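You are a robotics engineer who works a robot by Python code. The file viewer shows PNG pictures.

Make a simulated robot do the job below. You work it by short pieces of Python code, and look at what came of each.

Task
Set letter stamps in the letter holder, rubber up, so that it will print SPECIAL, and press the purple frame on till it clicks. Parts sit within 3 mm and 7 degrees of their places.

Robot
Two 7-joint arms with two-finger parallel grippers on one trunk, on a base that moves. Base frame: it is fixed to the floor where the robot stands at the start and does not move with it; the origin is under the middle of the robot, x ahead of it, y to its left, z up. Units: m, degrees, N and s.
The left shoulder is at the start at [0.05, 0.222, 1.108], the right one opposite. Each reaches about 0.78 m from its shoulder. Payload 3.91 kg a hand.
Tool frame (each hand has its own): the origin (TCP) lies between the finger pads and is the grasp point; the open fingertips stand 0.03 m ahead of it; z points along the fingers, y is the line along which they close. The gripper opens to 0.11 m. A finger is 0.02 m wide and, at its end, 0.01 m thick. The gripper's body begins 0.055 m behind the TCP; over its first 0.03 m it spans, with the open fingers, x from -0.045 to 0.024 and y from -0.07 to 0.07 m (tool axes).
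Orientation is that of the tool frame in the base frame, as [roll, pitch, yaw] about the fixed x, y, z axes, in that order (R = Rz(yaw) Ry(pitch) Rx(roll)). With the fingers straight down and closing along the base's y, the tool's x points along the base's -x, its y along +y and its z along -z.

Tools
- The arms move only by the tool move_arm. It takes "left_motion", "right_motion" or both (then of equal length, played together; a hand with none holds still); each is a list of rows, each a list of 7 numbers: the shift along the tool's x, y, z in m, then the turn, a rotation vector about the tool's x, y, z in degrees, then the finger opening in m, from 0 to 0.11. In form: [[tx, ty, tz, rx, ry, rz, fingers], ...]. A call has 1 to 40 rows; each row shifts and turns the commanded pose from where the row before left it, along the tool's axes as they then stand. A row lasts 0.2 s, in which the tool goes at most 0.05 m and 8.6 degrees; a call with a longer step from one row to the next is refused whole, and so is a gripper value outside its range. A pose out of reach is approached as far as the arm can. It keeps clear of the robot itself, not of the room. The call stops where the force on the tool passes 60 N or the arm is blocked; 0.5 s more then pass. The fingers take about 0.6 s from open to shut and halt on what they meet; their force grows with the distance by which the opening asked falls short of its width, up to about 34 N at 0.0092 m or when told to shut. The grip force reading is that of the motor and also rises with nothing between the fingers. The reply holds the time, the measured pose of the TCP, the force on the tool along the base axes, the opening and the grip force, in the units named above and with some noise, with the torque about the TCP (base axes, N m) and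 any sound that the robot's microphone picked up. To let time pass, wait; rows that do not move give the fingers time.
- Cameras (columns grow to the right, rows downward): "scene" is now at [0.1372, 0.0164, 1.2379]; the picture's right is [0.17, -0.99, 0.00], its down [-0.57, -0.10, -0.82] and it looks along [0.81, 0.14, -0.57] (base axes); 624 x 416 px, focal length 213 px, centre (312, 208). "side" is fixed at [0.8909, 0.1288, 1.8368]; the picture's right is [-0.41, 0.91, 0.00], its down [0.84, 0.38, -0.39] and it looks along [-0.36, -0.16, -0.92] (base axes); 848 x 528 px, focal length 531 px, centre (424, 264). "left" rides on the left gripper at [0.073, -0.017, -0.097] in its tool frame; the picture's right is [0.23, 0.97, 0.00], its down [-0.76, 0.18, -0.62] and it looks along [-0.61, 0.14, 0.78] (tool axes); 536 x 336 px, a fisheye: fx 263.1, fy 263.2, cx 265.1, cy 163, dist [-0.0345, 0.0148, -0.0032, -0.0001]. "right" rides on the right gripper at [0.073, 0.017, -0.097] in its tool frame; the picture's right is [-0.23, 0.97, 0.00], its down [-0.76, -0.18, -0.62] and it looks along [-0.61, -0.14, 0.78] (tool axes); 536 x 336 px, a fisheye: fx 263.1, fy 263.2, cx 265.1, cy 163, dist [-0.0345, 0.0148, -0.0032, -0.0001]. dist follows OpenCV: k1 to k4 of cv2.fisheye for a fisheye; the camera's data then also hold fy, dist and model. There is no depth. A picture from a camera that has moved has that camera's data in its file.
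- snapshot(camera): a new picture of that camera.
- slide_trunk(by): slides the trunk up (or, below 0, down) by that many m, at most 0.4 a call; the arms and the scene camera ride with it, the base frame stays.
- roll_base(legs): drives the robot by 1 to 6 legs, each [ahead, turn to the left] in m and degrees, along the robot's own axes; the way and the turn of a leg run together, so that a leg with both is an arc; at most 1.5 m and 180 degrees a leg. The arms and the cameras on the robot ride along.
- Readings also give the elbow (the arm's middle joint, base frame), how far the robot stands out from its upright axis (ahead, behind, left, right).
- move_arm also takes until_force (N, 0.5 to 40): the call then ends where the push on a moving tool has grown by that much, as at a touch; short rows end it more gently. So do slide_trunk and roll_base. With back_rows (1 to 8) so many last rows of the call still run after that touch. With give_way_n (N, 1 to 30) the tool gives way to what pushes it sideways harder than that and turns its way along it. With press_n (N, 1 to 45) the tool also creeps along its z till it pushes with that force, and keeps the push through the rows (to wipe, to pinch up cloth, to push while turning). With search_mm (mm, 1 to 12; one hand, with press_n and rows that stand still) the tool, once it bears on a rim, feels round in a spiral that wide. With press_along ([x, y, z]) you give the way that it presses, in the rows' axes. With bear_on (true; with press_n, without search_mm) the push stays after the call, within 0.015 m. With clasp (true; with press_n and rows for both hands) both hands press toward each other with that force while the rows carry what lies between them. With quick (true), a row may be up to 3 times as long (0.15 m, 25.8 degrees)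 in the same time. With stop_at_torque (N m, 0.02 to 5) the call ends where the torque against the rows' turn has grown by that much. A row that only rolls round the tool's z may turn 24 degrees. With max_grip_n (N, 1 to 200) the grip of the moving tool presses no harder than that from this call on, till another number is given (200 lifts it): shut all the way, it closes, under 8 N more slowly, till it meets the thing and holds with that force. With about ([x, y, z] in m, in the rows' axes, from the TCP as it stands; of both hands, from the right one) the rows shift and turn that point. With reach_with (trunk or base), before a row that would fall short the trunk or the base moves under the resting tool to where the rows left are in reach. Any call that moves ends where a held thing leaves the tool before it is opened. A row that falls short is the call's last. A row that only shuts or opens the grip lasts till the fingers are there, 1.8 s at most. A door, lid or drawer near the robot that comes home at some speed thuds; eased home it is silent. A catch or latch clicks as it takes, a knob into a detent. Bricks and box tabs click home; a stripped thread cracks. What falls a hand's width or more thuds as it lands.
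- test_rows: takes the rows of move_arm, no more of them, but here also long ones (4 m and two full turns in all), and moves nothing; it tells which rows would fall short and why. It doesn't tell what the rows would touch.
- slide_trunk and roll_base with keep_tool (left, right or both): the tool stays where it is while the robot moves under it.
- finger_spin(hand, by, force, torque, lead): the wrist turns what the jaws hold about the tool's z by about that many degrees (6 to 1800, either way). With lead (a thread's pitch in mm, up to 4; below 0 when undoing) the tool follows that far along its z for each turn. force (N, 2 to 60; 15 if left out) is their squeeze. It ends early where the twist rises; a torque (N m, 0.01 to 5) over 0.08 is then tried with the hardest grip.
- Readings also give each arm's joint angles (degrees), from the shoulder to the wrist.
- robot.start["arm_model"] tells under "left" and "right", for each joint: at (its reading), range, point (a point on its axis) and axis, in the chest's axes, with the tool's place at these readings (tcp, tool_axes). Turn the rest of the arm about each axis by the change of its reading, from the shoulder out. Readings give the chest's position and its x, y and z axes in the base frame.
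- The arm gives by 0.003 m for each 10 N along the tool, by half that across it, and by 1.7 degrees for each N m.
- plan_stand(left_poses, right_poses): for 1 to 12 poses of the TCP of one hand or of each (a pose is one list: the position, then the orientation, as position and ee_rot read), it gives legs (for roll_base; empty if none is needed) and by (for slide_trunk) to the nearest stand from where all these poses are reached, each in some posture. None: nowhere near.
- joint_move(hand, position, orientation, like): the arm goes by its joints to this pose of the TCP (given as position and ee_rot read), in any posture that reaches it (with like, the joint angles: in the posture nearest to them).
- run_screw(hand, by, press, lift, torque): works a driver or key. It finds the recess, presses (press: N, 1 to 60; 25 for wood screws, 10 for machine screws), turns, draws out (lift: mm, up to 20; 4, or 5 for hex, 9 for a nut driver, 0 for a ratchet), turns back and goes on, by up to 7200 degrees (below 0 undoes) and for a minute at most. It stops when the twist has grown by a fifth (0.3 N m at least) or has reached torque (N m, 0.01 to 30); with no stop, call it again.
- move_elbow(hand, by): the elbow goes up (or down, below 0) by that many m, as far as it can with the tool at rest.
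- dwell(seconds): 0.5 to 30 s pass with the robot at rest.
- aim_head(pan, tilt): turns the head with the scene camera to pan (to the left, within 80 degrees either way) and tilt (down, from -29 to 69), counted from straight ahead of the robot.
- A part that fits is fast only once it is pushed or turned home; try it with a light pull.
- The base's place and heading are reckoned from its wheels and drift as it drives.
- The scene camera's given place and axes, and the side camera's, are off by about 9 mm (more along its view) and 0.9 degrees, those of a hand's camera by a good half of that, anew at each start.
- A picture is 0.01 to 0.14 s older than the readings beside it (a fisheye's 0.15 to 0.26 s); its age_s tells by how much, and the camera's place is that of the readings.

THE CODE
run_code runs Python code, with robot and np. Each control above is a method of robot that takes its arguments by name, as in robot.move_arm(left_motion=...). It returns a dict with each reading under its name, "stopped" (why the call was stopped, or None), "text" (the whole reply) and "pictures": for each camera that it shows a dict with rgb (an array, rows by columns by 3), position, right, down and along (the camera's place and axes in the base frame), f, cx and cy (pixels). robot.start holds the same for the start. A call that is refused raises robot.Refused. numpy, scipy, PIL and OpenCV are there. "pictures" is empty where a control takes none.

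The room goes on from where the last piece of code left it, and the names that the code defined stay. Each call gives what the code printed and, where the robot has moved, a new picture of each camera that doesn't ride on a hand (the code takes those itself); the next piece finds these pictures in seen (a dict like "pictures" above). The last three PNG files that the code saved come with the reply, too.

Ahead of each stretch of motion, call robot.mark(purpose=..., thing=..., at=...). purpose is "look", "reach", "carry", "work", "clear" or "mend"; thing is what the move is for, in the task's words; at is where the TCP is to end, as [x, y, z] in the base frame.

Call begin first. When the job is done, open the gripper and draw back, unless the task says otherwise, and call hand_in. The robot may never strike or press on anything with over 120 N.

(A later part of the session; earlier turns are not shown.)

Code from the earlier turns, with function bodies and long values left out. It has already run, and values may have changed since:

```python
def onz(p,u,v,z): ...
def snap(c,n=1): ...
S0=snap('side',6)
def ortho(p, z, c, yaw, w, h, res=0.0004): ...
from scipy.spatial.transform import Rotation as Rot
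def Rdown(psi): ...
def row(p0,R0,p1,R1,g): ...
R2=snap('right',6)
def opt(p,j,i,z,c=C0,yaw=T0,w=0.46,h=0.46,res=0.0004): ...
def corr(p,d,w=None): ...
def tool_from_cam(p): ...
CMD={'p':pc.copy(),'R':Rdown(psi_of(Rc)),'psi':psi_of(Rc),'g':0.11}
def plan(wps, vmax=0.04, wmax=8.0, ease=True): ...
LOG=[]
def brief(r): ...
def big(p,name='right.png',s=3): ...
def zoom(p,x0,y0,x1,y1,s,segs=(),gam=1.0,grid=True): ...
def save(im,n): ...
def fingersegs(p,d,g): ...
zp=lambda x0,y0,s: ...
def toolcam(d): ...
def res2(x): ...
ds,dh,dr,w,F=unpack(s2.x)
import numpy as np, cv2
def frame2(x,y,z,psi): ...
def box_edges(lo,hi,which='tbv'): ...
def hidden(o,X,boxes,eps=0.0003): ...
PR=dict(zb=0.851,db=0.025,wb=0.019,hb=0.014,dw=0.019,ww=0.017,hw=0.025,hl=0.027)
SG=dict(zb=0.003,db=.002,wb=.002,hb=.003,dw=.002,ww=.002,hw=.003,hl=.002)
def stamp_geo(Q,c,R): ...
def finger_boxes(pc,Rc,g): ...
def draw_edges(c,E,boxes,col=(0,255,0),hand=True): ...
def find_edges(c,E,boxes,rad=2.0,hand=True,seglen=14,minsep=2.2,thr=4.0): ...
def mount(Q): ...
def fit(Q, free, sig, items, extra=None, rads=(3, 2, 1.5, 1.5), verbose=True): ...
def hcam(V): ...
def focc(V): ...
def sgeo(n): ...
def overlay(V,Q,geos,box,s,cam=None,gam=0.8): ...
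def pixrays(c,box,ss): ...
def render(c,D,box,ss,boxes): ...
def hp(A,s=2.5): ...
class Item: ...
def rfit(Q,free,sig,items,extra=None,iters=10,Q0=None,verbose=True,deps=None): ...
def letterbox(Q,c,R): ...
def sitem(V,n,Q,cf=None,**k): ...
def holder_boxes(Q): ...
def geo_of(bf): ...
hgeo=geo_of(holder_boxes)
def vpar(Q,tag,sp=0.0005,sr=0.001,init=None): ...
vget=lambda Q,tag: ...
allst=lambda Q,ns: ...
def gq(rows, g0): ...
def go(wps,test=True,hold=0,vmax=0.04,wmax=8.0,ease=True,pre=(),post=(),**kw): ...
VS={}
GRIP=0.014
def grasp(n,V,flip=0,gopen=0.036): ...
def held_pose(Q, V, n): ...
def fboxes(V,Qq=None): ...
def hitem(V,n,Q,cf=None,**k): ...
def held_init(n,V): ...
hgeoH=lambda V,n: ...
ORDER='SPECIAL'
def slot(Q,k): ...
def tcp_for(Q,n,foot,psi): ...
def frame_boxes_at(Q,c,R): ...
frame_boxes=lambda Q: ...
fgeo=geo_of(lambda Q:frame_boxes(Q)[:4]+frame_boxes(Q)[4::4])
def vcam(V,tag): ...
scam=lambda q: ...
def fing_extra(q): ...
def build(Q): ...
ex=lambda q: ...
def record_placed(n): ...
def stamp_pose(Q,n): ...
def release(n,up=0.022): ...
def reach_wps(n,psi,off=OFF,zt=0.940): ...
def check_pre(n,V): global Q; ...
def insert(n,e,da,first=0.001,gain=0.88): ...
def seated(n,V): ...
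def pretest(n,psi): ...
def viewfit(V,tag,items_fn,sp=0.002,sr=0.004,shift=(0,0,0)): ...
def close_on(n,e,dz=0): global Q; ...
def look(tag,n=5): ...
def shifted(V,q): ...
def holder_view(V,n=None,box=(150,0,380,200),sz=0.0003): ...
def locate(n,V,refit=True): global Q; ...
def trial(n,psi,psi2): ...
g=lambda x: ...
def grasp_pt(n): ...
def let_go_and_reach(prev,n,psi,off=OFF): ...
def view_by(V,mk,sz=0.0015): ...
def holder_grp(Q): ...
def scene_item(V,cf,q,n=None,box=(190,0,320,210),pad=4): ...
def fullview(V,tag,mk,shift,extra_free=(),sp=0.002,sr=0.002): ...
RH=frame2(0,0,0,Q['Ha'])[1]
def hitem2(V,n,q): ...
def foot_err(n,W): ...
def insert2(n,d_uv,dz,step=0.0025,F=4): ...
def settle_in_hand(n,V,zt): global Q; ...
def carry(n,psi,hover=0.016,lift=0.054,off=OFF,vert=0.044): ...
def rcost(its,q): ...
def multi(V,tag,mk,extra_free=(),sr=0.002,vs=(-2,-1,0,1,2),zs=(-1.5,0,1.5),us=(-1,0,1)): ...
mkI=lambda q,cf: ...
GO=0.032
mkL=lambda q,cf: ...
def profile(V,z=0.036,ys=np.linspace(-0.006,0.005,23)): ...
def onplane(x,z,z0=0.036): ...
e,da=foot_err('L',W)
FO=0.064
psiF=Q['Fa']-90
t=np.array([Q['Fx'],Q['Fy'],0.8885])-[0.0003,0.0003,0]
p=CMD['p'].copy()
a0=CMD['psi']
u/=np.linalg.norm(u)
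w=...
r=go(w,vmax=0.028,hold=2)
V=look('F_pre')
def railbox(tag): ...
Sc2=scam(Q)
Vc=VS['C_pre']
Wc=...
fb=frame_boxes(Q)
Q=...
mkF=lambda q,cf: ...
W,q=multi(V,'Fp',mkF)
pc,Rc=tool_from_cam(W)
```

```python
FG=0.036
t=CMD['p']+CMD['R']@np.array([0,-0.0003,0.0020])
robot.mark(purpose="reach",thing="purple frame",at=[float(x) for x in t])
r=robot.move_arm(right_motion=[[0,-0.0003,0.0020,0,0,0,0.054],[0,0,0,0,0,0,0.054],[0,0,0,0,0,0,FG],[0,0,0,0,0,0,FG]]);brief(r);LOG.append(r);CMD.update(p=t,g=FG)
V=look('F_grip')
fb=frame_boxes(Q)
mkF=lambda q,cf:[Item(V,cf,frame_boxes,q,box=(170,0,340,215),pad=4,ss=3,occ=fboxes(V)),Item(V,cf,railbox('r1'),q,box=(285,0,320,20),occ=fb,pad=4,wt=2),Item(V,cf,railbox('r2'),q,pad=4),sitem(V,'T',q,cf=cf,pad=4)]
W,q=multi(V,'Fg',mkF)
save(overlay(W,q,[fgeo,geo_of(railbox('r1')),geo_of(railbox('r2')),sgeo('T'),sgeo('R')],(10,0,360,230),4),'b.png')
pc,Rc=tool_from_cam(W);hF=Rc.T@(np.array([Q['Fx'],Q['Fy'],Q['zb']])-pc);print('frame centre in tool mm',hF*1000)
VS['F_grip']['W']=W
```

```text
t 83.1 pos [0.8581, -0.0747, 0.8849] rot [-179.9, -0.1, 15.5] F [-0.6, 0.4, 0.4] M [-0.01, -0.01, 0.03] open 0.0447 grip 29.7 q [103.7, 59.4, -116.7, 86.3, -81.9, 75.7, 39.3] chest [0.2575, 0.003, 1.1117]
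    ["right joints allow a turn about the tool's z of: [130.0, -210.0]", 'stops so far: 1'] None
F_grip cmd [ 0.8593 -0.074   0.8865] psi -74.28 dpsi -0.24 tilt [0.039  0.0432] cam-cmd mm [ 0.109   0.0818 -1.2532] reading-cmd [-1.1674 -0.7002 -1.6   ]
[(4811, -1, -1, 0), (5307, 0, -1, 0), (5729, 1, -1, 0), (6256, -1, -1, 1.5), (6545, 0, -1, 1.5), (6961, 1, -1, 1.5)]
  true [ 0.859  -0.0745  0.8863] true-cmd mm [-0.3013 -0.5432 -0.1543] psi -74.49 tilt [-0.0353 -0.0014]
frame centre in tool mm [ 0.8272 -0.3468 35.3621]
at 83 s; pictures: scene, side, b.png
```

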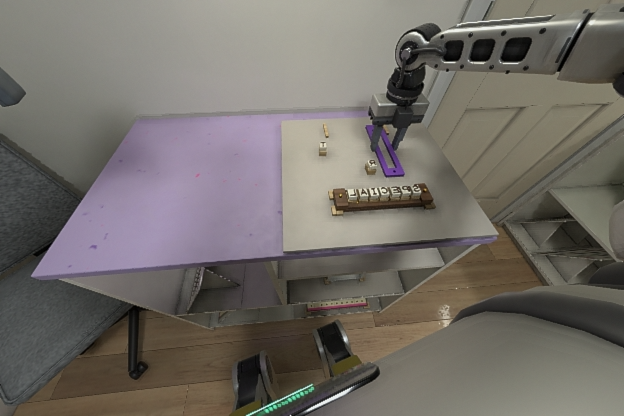

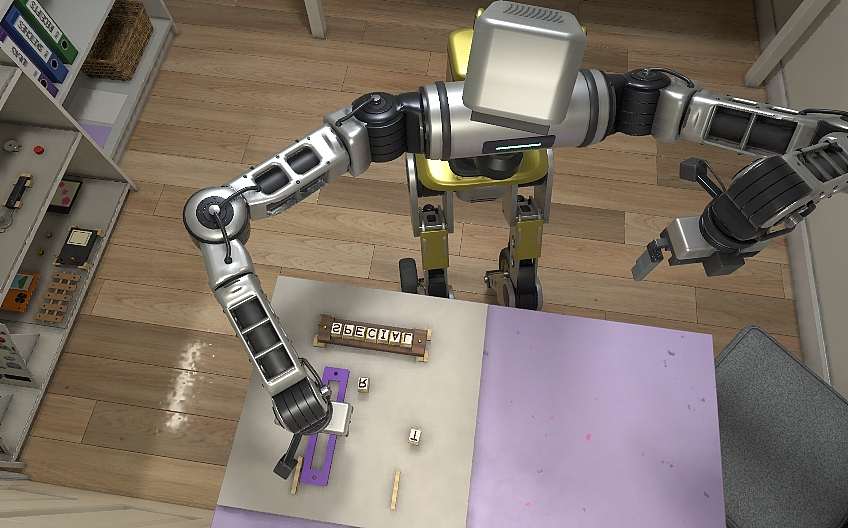

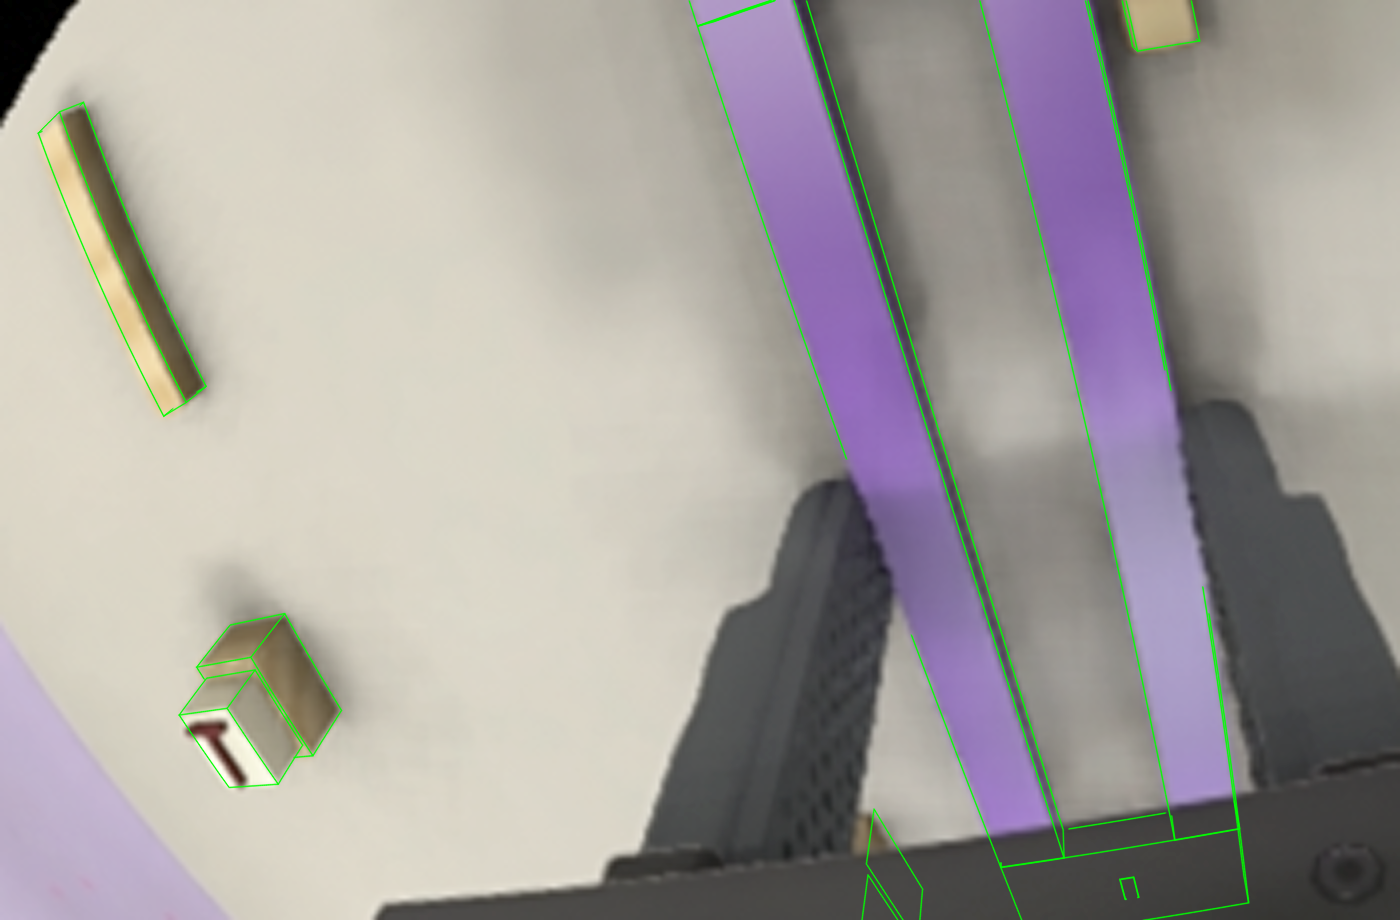

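```python
Ss=snap('side',6);Hs=snap('scene',6)
a=ortho(corr(corr(Ss,ds),vget(Q,'S0')),Q['zb']+0.0347,(Q['Hx'],Q['Hy']),Q['Ha'],0.22,0.06,0.0002);save(np.vstack([a,a[:,::-1]]),'a.png')
for k,v,s_ in (('x',hF[0],.0005),('y',hF[1],.0003),('z',0.0352,.0003),('a',0.,.3),('ta',0.,.3),('ra',0.,.3)): Q['hF'+k]=PR['hF'+k]=v;SG['hF'+k]=s_
def heldF_pose(q,V):
    pc,Rc=tool_from_cam(V);Rl=Rot.from_euler('xyz',[q['hFra'],q['hFta'],q['hFa']],degrees=True).as_matrix()@np.diag([1,-1,-1.])
    return pc+Rc@np.array([q['hFx'],q['hFy'],q['hFz']]),Rc@Rl
heldF=lambda V:(lambda q:frame_boxes_at(q,*heldF_pose(q,V)))
heldFgeo=lambda V:geo_of(lambda q:heldF(V)(q)[:4]+heldF(V)(q)[4::4])
Q=rfit(Q,['hFy','hFa'],SG,[Item(V,hcam(V),heldF(V),Q,box=(170,0,340,215),pad=4,ss=4,occ=fboxes(V))],Q0=PR)
Hc0=np.array([Q['Hx'],Q['Hy'],Q['zb']]);psiH=Q['Ha']
t=Hc0+[0,0,0.038]+RH@np.array([-0.0002,0,0])-Rdown(psiH)@np.array([Q['hFx'],Q['hFy'],Q['hFz']])-np.array([0.0003,0.0005,-0.0004])
p=CMD['p'].copy();a0=CMD['psi'];u=(t-p)*[1,1,0];u/=np.linalg.norm(u)
robot.mark(purpose="carry",thing="purple frame",at=[float(x) for x in t-[0,0,0.016]])
w=[(p+[0,0,0.036],a0,FG),(p+u*0.012+[0,0,0.058],a0+7,FG),(np.r_[(t-u*.012)[:2],p[2]+0.058],a0+(psiH-a0)*.95,FG),(t+[0,0,0.008],psiH,FG),(t,psiH,FG)]
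r=go(w,vmax=0.02,wmax=6.5,hold=2);V=look('F_hov');big(V)
save(overlay(V,Q,[heldFgeo(V)]+[sgeo(m) for m in 'SPECIAL'],(160,0,360,220),6),'b.png')
```

```text
hFy=-0.0003(0.0000) hFa=-0.1392(0.0151)
iters 3 rms [4.7] of [8.8]
t 87.2 pos [0.6849, -0.0661, 0.9231] rot [-180.0, -0.2, 105.6] F [-0.6, 0.3, -0.3] M [0.0, -0.01, 0.01] open 0.0447 grip 29.6 q [110.1, 73.1, -112.3, 129.3, -87.3, 83.9, -20.2] chest [0.2588, 0.0024, 1.1136]
    ["right joints allow a turn about the tool's z of: [190.0, -150.0]", 'stops so far: 1'] None
F_hov cmd [ 0.6855 -0.069   0.9246] psi 15.68 dpsi 0.10 tilt [-0.0595  0.2928] cam-cmd mm [0.3696 0.423  0.732 ] reading-cmd [-0.6177  2.8985 -1.4831]
at 87 s; pictures: scene, side, a.png, right.png, b.png
```

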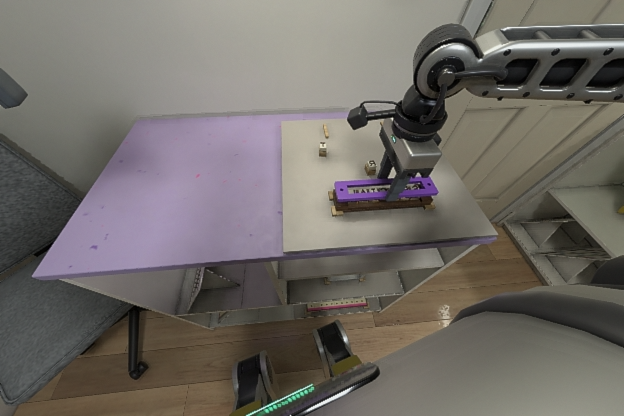

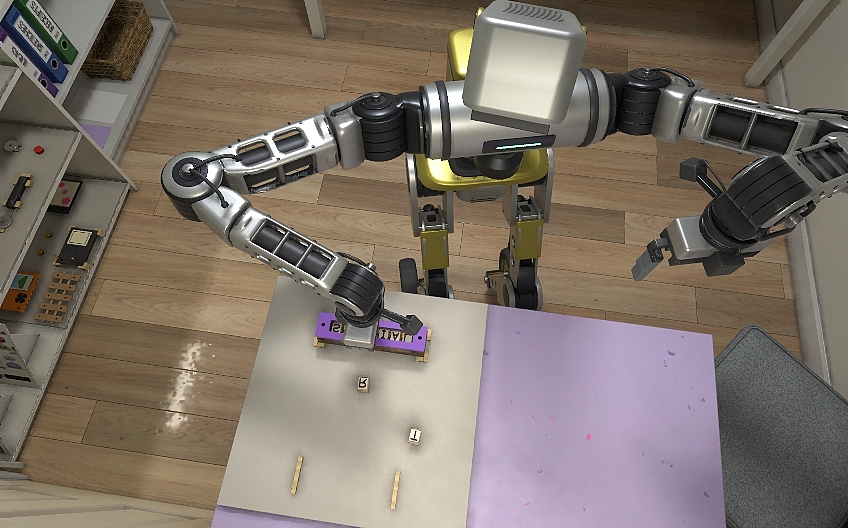

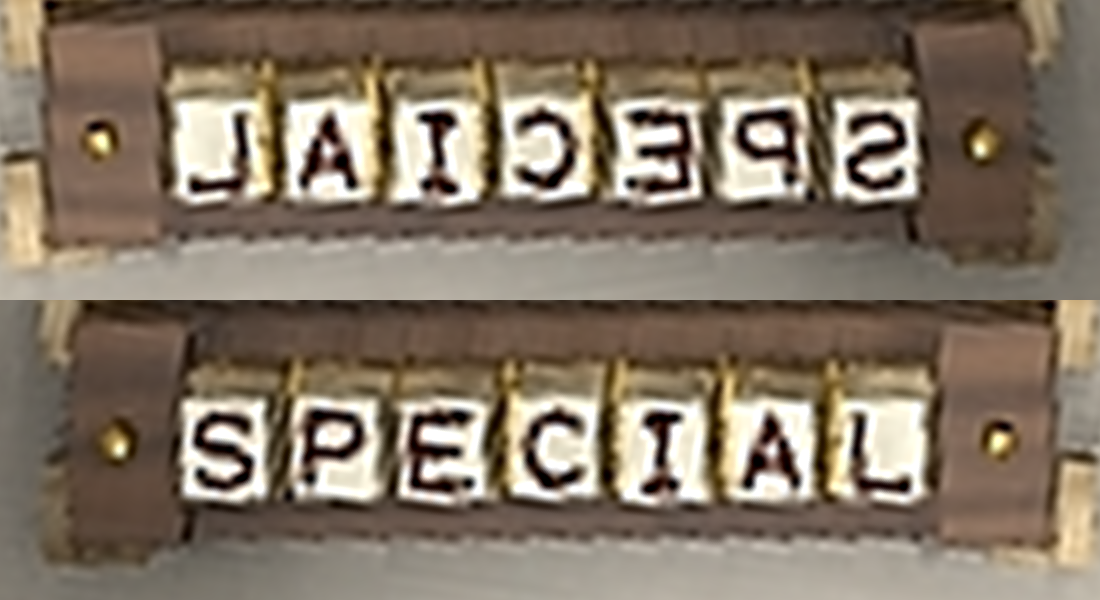

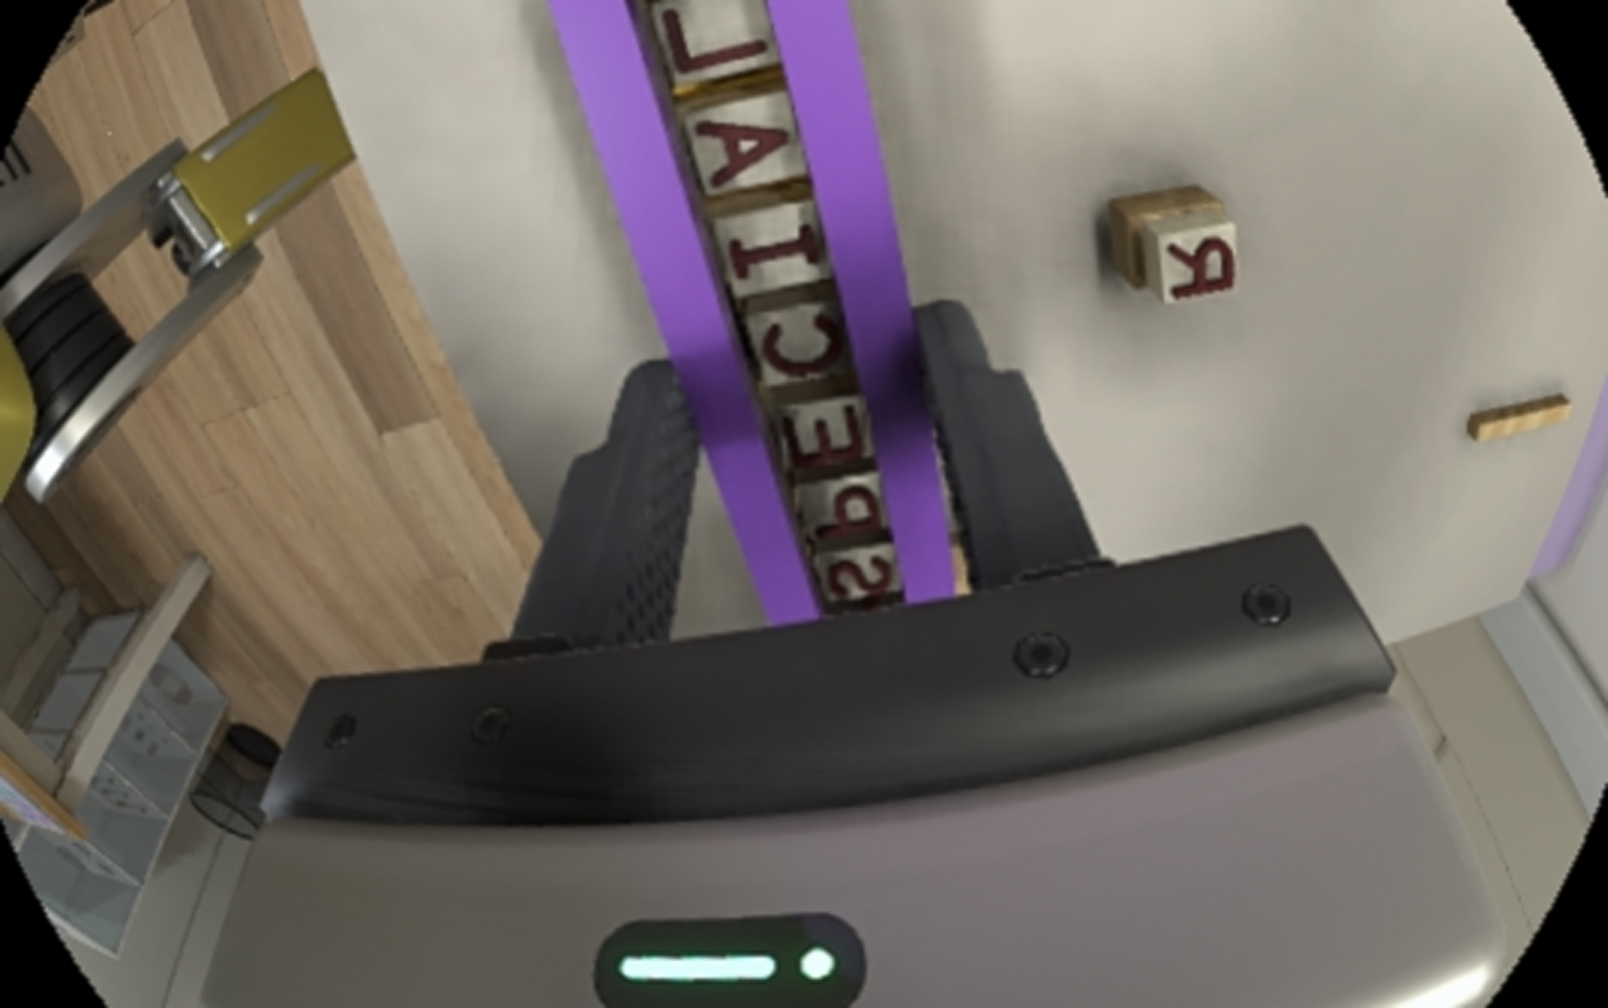

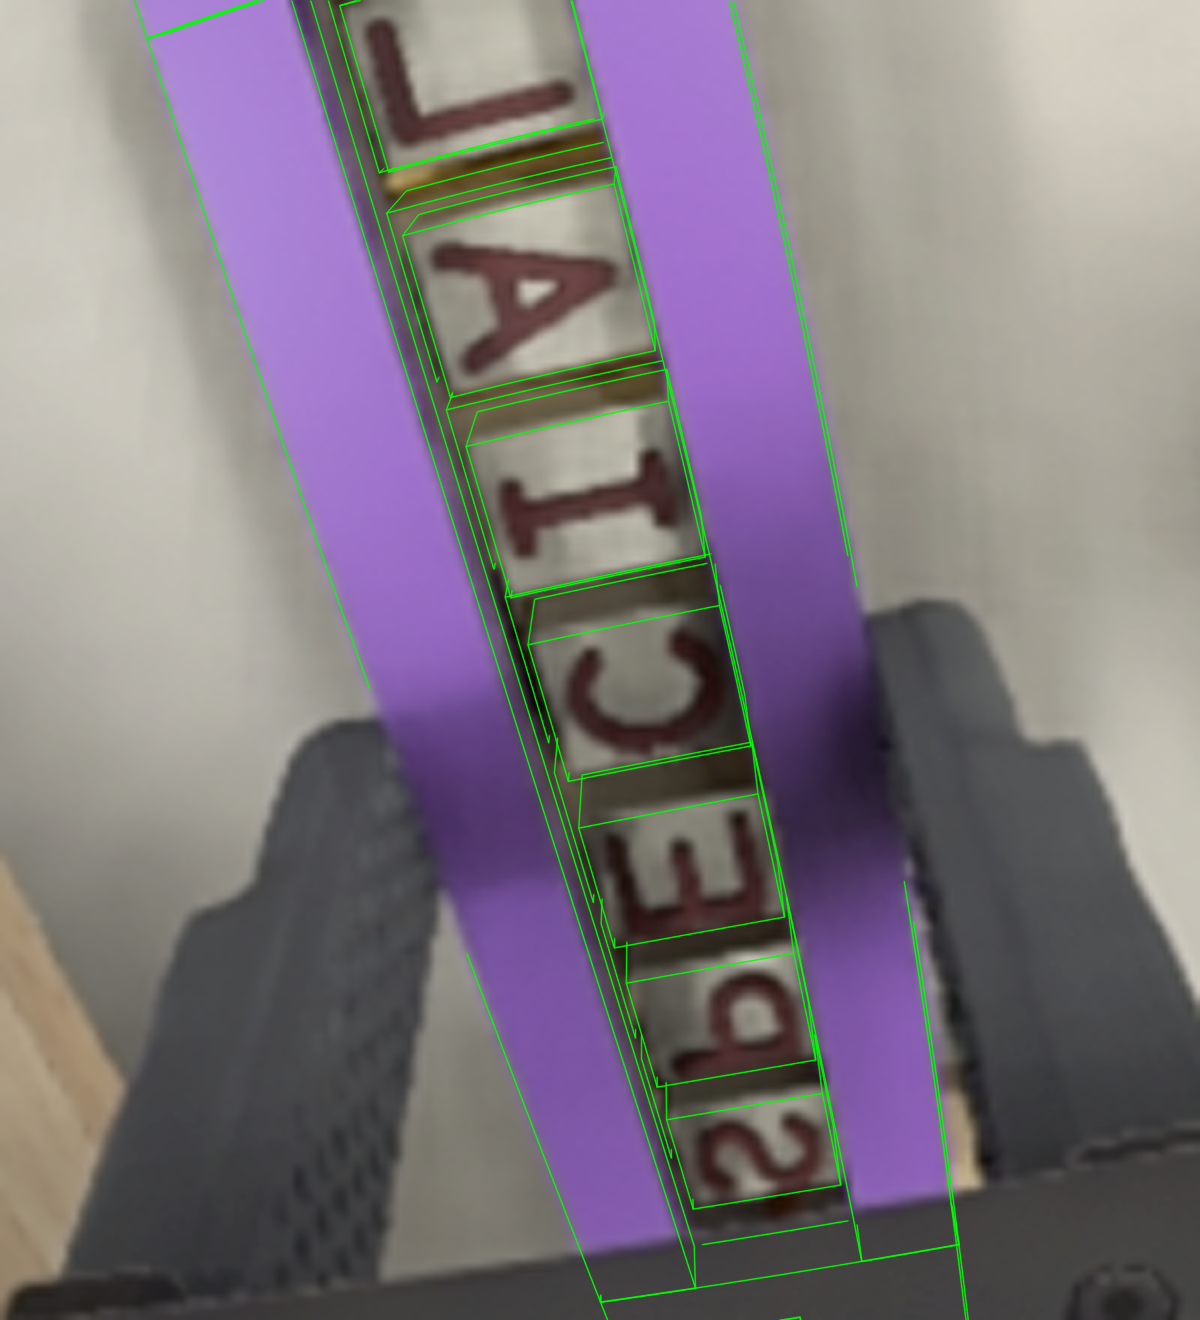

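```python
Va=VS['A_hov'];Wa,_=multi(Va,'Ah2',lambda q,cf:[Item(Va,cf,holder_boxes,q,box=(190,0,320,90),pad=4,ss=3),Item(Va,cf,frame_boxes,q,box=(350,120,530,200),occ=allst(q,'R'),pad=4,ss=3)])
for _ in range(2): Q=rfit(Q,['Rx','Ry','Ra'],SG,[sitem(Wa,'R',Q,pad=4),sitem(VS['F_grip']['W'],'R',Q,pad=4),sitem(Wc,'R',Q,pad=4),sitem(S0,'R',Q,cf=scam,pad=3,blur=.5)][::1],Q0=PR)
def frame_state(V,tag,show=True):
    global Q
    Q=rfit(Q,['hFy','hFa'],SG,[Item(V,hcam(V),heldF(V),Q,box=(170,0,340,215),pad=3,ss=4,occ=fboxes(V))],Q0=PR)
    def mk(q,cf):
        it=scene_item(V,cf,q,box=(200,0,310,210));c=cf(q)
        bad=cv2.dilate((it.dn(render(corr(V,mount(q)),it.D,it.box,it.ss,[b[:4] for b in heldF(V)(q)[:2]])>0)>0).astype(np.uint8),np.ones((3,3),np.uint8))>0
        it.m=it.m*(~bad);it.mb=cv2.GaussianBlur(it.m,(0,0),it.hs)+1e-6;it.sel=it.m.ravel()>0;it.y=it.filt(it.im);it.w=np.ones(len(it.y))
        return [it,sitem(V,'R',q,cf=cf,pad=4),Item(V,cf,railbox('r1'),q,pad=4)]
    W,q=multi(V,tag,mk,sr=0.0015)
    c,R=heldF_pose(Q,W);print('frame - holder (u,v,z) mm',RH.T@(c-Hc0)*1000,'yaw %.2f'%((np.degrees(np.arctan2(R[1,0],R[0,0]))-Q['Ha']-90+90)%180-90),'tilt long %.2f short %.2f'%(np.degrees(R[2,0]),np.degrees(R[2,1])))
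    res_=0.0001;o=ortho(corr(W,mount(Q)),Q['zb']+Q['hf']+0.0261,Hc0,Q['Ha'],0.16,0.03,res_).astype(float)
    red=np.clip(((o[...,0]-o[...,1])/(o[...,0]+5)-0.08)/0.3,0,1)*((o[...,2]-o[...,1])/(o[...,0]+5)<0.16)*((o[...,1]-o[...,2])/(o[...,0]+5)<0.10)
    uu=-(np.arange(o.shape[0])-(o.shape[0]-1)/2)*res_;vv=-(np.arange(o.shape[1])-(o.shape[1]-1)/2)*res_;out=[]
    for k,m in enumerate(ORDER):
        v0=(k-3)*Q['pit'];b=red[:,np.abs(vv-v0)<0.008]>0.5;b[np.abs(uu)>0.0098]=0;iu=np.nonzero(b.sum(1)>6)[0];iv=np.nonzero(b.sum(0)>10)[0];vs_=vv[np.abs(vv-v0)<0.008]
        uf=(RH.T@(c+R[:,0]*v0*np.sign((RH.T@R[:,0])[1])-Hc0))[0]
        if len(iu) and len(iv):
            uc=(uu[iu[0]]+uu[iu[-1]])/2;out.append((v0,uc-uf))
            print(' ',m,'letter u %.2f h %.1f v %.2f | window u %.2f -> letter-window %.2f'%(uc*1e3,(uu[iu[0]]-uu[iu[-1]])*1e3,((vs_[iv[0]]+vs_[iv[-1]])/2-v0)*1e3,uf*1e3,(uc-uf)*1e3))
    out=np.array(out);pf=np.polyfit(out[:,0],out[:,1],1);print('  line: offset %.2f mm, slope %.2f deg'%(pf[1]*1e3,np.degrees(pf[0])))
    if show:
        save(np.vstack([(255*(o/255)**.7).astype(np.uint8),np.repeat((red*255).astype(np.uint8)[...,None],3,2)]),'a.png')
        save(overlay(W,Q,[heldFgeo(W),geo_of(railbox('r1'))]+[sgeo(m) for m in 'SPECIALR'],(170,0,536,220),4),'b.png')
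    return W,c,R,out
W,c,R,out=frame_state(V,'Fh')
```

```text
[(4738, 0, 0, 0), (4951, -1, 0, 0), (5065, -1, 1, 1.5), (5107, 0, 1, 1.5), (5167, 0, -2, -1.5), (5430, 0, -1, 0)]
  true [ 0.6734 -0.0269  0.9215] true-cmd mm [ 0.2551  0.3841 -0.4455] psi 15.98 tilt [-0.0942 -0.1385]
Rx=0.7717(0.0000) Ry=-0.0432(0.0000) Ra=19.4661(0.1554)
iters 4 rms [7.0, 6.6, 8.2, 19.9] of [12.8, 10.3, 16.1, 24.3]
Rx=0.7717(0.0000) Ry=-0.0432(0.0000) Ra=19.4661(0.1609)
iters 1 rms [7.0, 6.6, 8.2, 17.3] of [12.8, 10.4, 16.2, 24.2]
hFy=-0.0002(0.0000) hFa=-0.2265(0.0229)
iters 5 rms [6.5] of [8.9]
[(3215, -1, 0, 1.5), (3256, 0, 0, 1.5), (3378, -1, -1, 0), (3419, 0, -1, -1.5), (3440, -1, 0, 0), (3488, 0, -1, 0)]
  true [ 0.6856 -0.0683  0.9251] true-cmd mm [0.06   0.6499 0.4772] psi 15.70 tilt [-0.2928  0.0168]
frame - holder (u,v,z) mm [-0.4106  0.2677 38.8799] yaw 0.24 tilt long 0.10 short 0.28
  S letter u -0.55 h 15.8 v -1.09 | window u -0.13 -> letter-window -0.42
  P letter u -0.10 h 15.5 v -0.94 | window u -0.22 -> letter-window 0.12
  E letter u -0.65 h 16.2 v -1.50 | window u -0.32 -> letter-window -0.33
  C letter u 0.35 h 16.4 v -0.45 | window u -0.41 -> letter-window 0.76
  I letter u -0.80 h 16.3 v -0.65 | window u -0.50 -> letter-window -0.30
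  A letter u -0.80 h 15.1 v -0.81 | window u -0.60 -> letter-window -0.20
  L letter u -0.85 h 15.6 v -0.61 | window u -0.69 -> letter-window -0.16
  line: offset -0.08 mm, slope 0.02 deg
at 87 s; pictures: a.png, b.png
```

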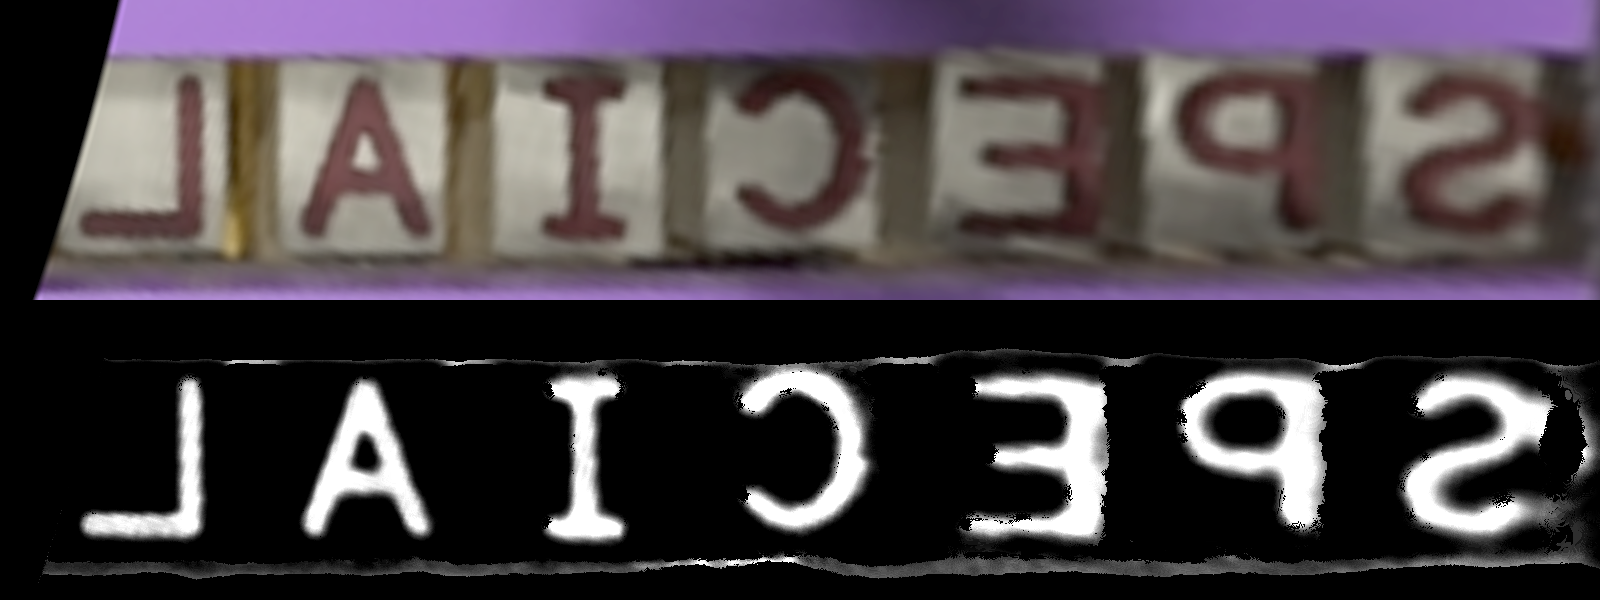

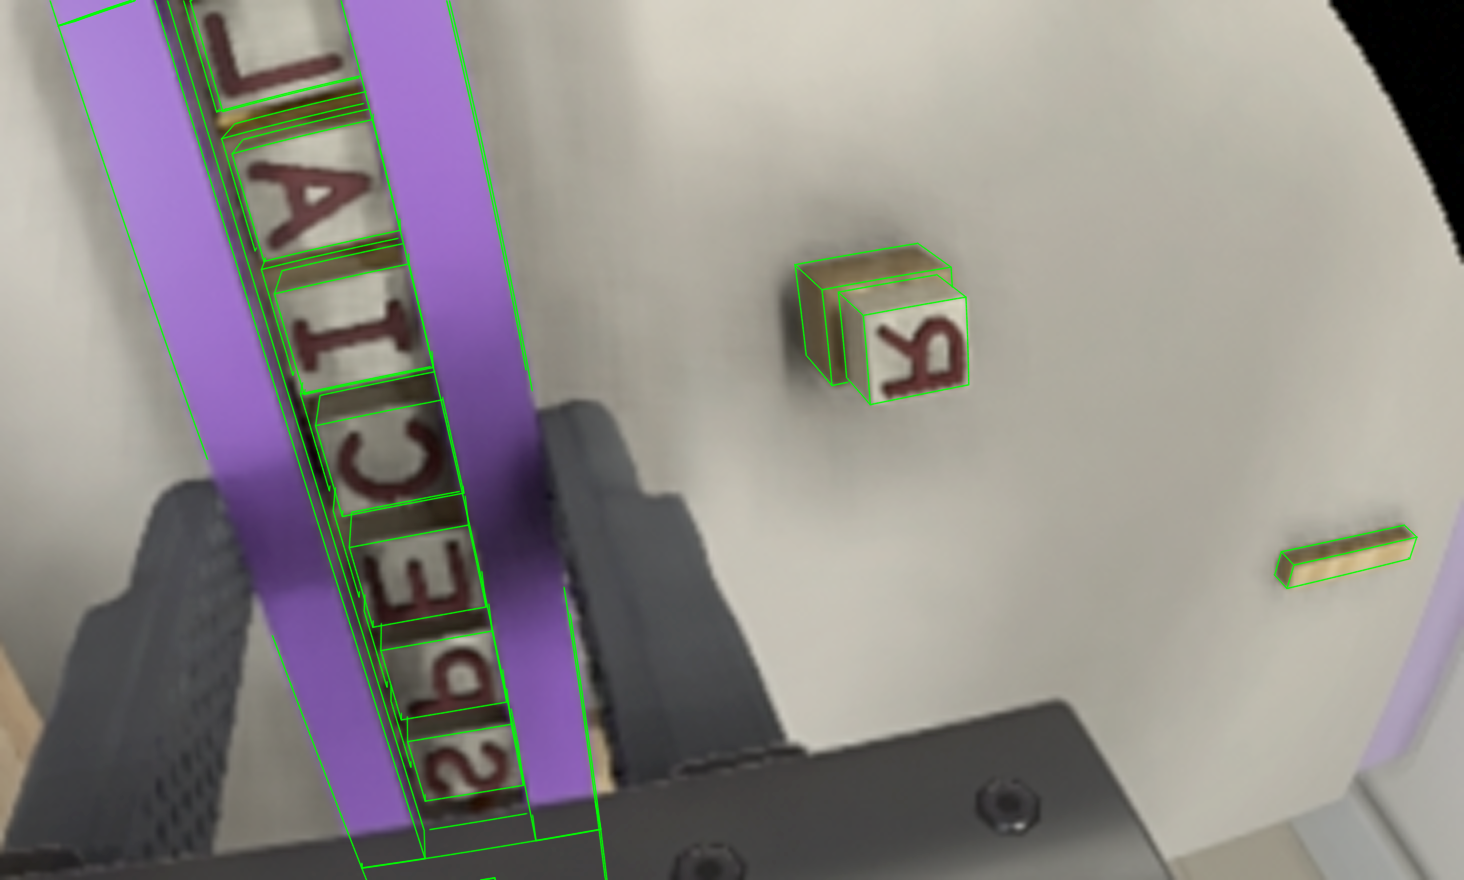

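```python
def fixed_check(zf,save_as='a.png',cf0=None):
    Sx=snap('side',8);Hx_=snap('scene',8);ims=[]
    q=dict(Q,Gx=Q['Hx'],Gy=Q['Hy'],Ga=Q['Ha']+90,Gz=zf);G=lambda q:frame_boxes_at(q,*frame2(q['Gx'],q['Gy'],q['zb']+q['Gz'],q['Ga']))
    its=[Item(Sx,scam,G,q,box=b,hand=False,blur=.5,pad=3) for b in ((308,305,334,345),(410,320,434,356))]
    q=rfit(q,['Gx','Gy'],dict(Gx=.002,Gy=.002),its,verbose=False)
    print('side: frame - holder (u,v) mm',(RH.T@np.array([q['Gx']-Q['Hx'],q['Gy']-Q['Hy'],0]))[:2]*1000)
    gg=geo_of(lambda q:G(q)[:4]+G(q)[4::4])
    a=overlay(Sx,q,[gg],(305,300,440,370),9,cam=scam(q));b=zoom(Hx_,315,165,450,225,9)
    save(np.vstack([a,b]),save_as);return Sx,Hx_
Sx,Hx_=fixed_check(0.0386)
```

```text
side: frame - holder (u,v) mm [-0.2923  0.4721]
at 87 s; pictures: a.png
```

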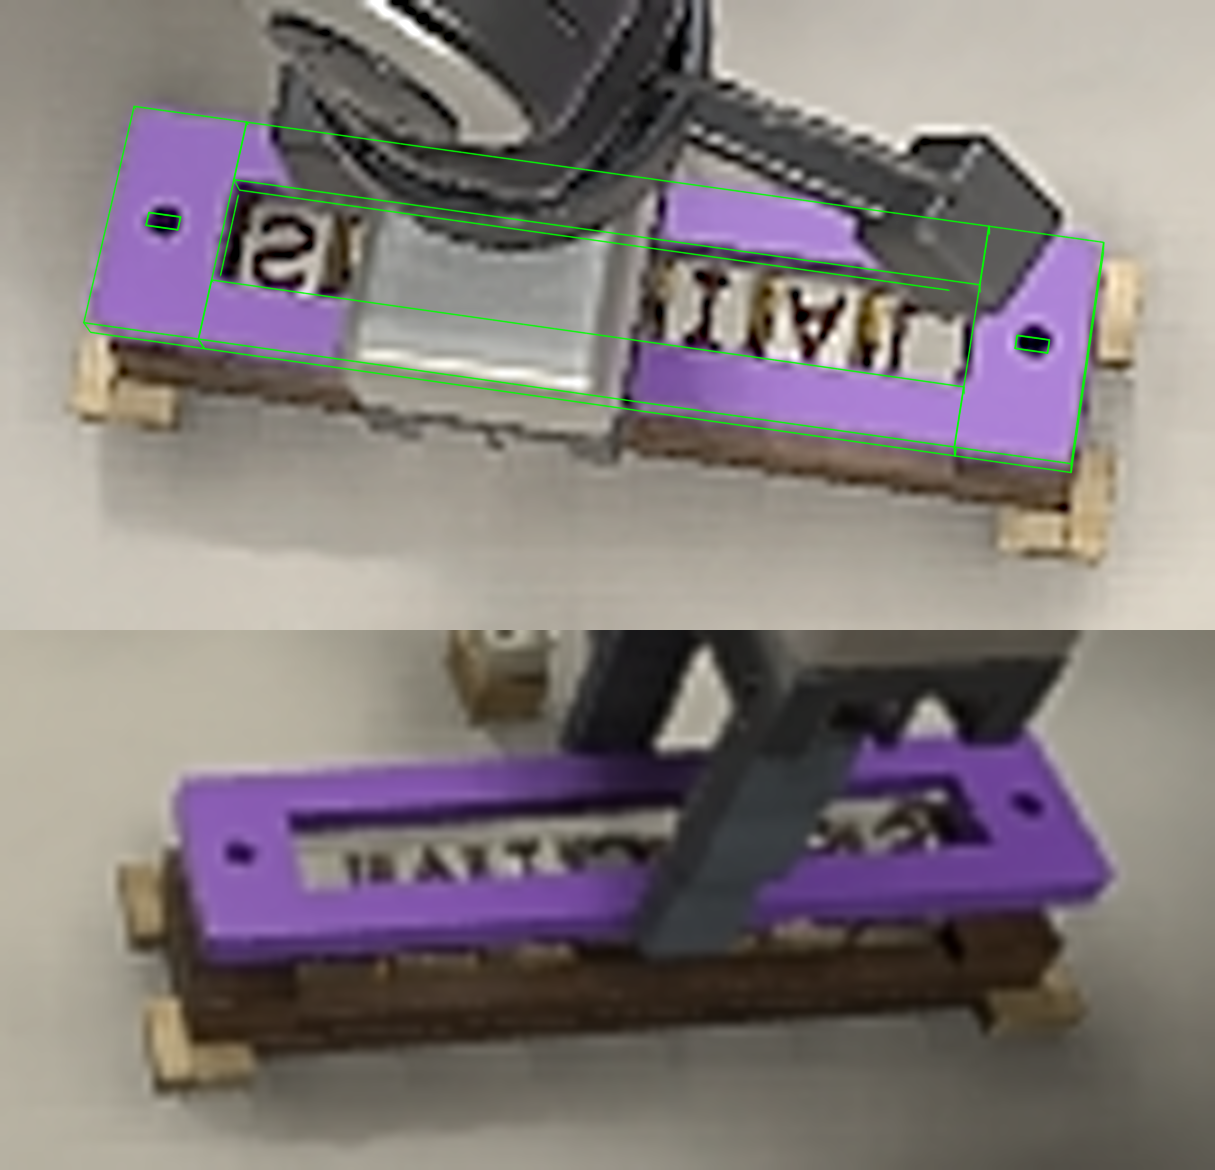

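```python
p=CMD['p'].copy();R=CMD['R'];t=p+RH@np.array([0.0003,-0.00025,0])-[0,0,0.0170];rows=[]
robot.mark(purpose="carry",thing="purple frame",at=[float(x) for x in t])
for z in np.linspace(p[2]-0.0012,t[2],8):
    p1=np.r_[t[:2],z];rows.append(row(p,R,p1,R,FG));p=p1
rows+=[[0,0,0,0,0,0,FG]]*2
r=robot.move_arm(right_motion=rows,until_force=5);brief(r);LOG.append(r);CMD.update(p=t)
if r['stopped']:
    zc=tool_from_cam(robot.snapshot(camera='right')['pictures']['right'])[0][2];CMD['p'][2]=0.5*(zc+r['right_position'][2]+0.0014)
V=look('F_1');W,c,R,out=frame_state(V,'F1');Sx,Hx_=fixed_check(c[2]-Q['zb'],'c.png')
```

```text
t 88.7 pos [0.6864, -0.0679, 0.9186] rot [179.9, -0.1, 105.6] F [-0.7, 0.2, 0.5] M [-0.06, -0.02, 0.0] open 0.0447 grip 30.0 q [109.3, 73.0, -112.4, 129.1, -88.2, 83.3, -20.1] chest [0.2588, 0.0024, 1.1135]
    ["right joints allow a turn about the tool's z of: [190.0, -150.0]", 'stops so far: 1', "stopped in row 5 (right hand): the force on the tool changed by as much as was asked; the commanded pose now lies on the row's line, as far along as the tool got"] stopped in row 5 (right hand): the force on the tool changed by as much as was asked; the commanded pose now lies on the row's line, as far along as the tool got
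F_1 cmd [ 0.6859 -0.0692  0.9198] psi 15.68 dpsi -0.10 tilt [-0.0126  0.1667] cam-cmd mm [ 0.0327  1.5569 -0.2091] reading-cmd [ 0.5258  1.2581 -1.1909]
hFy=-0.0002(0.0000) hFa=-0.2782(0.0176)
iters 6 rms [7.4] of [10.7]
[(3325, 1, 0, 1.5), (3373, 1, -1, -1.5), (3405, 0, 0, 1.5), (3582, 0, -1, 0), (3593, -1, 0, 1.5), (3593, 1, -1, 0)]
  true [ 0.6871 -0.068   0.92  ] true-cmd mm [1.2518 1.1864 0.1612] psi 15.54 tilt [-0.343 -0.304]
frame - holder (u,v,z) mm [ 1.1152  0.0311 33.7684] yaw 0.13 tilt long -0.20 short 0.41
  S letter u -0.10 h 16.3 v -1.29 | window u 1.27 -> letter-window -1.37
  P letter u 0.40 h 16.1 v -0.84 | window u 1.22 -> letter-window -0.82
  E letter u -0.15 h 17.0 v -1.55 | window u 1.17 -> letter-window -1.32
  C letter u 0.75 h 15.8 v -0.60 | window u 1.12 -> letter-window -0.37
  I letter u -0.20 h 16.3 v -0.65 | window u 1.06 -> letter-window -1.26
  A letter u -0.15 h 15.6 v -0.76 | window u 1.01 -> letter-window -1.16
  L letter u -0.10 h 15.9 v -0.66 | window u 0.96 -> letter-window -1.06
  line: offset -1.05 mm, slope 0.03 deg
side: frame - holder (u,v) mm [0.3365 0.5071]
at 89 s; pictures: scene, side, a.png, b.png, c.png
```

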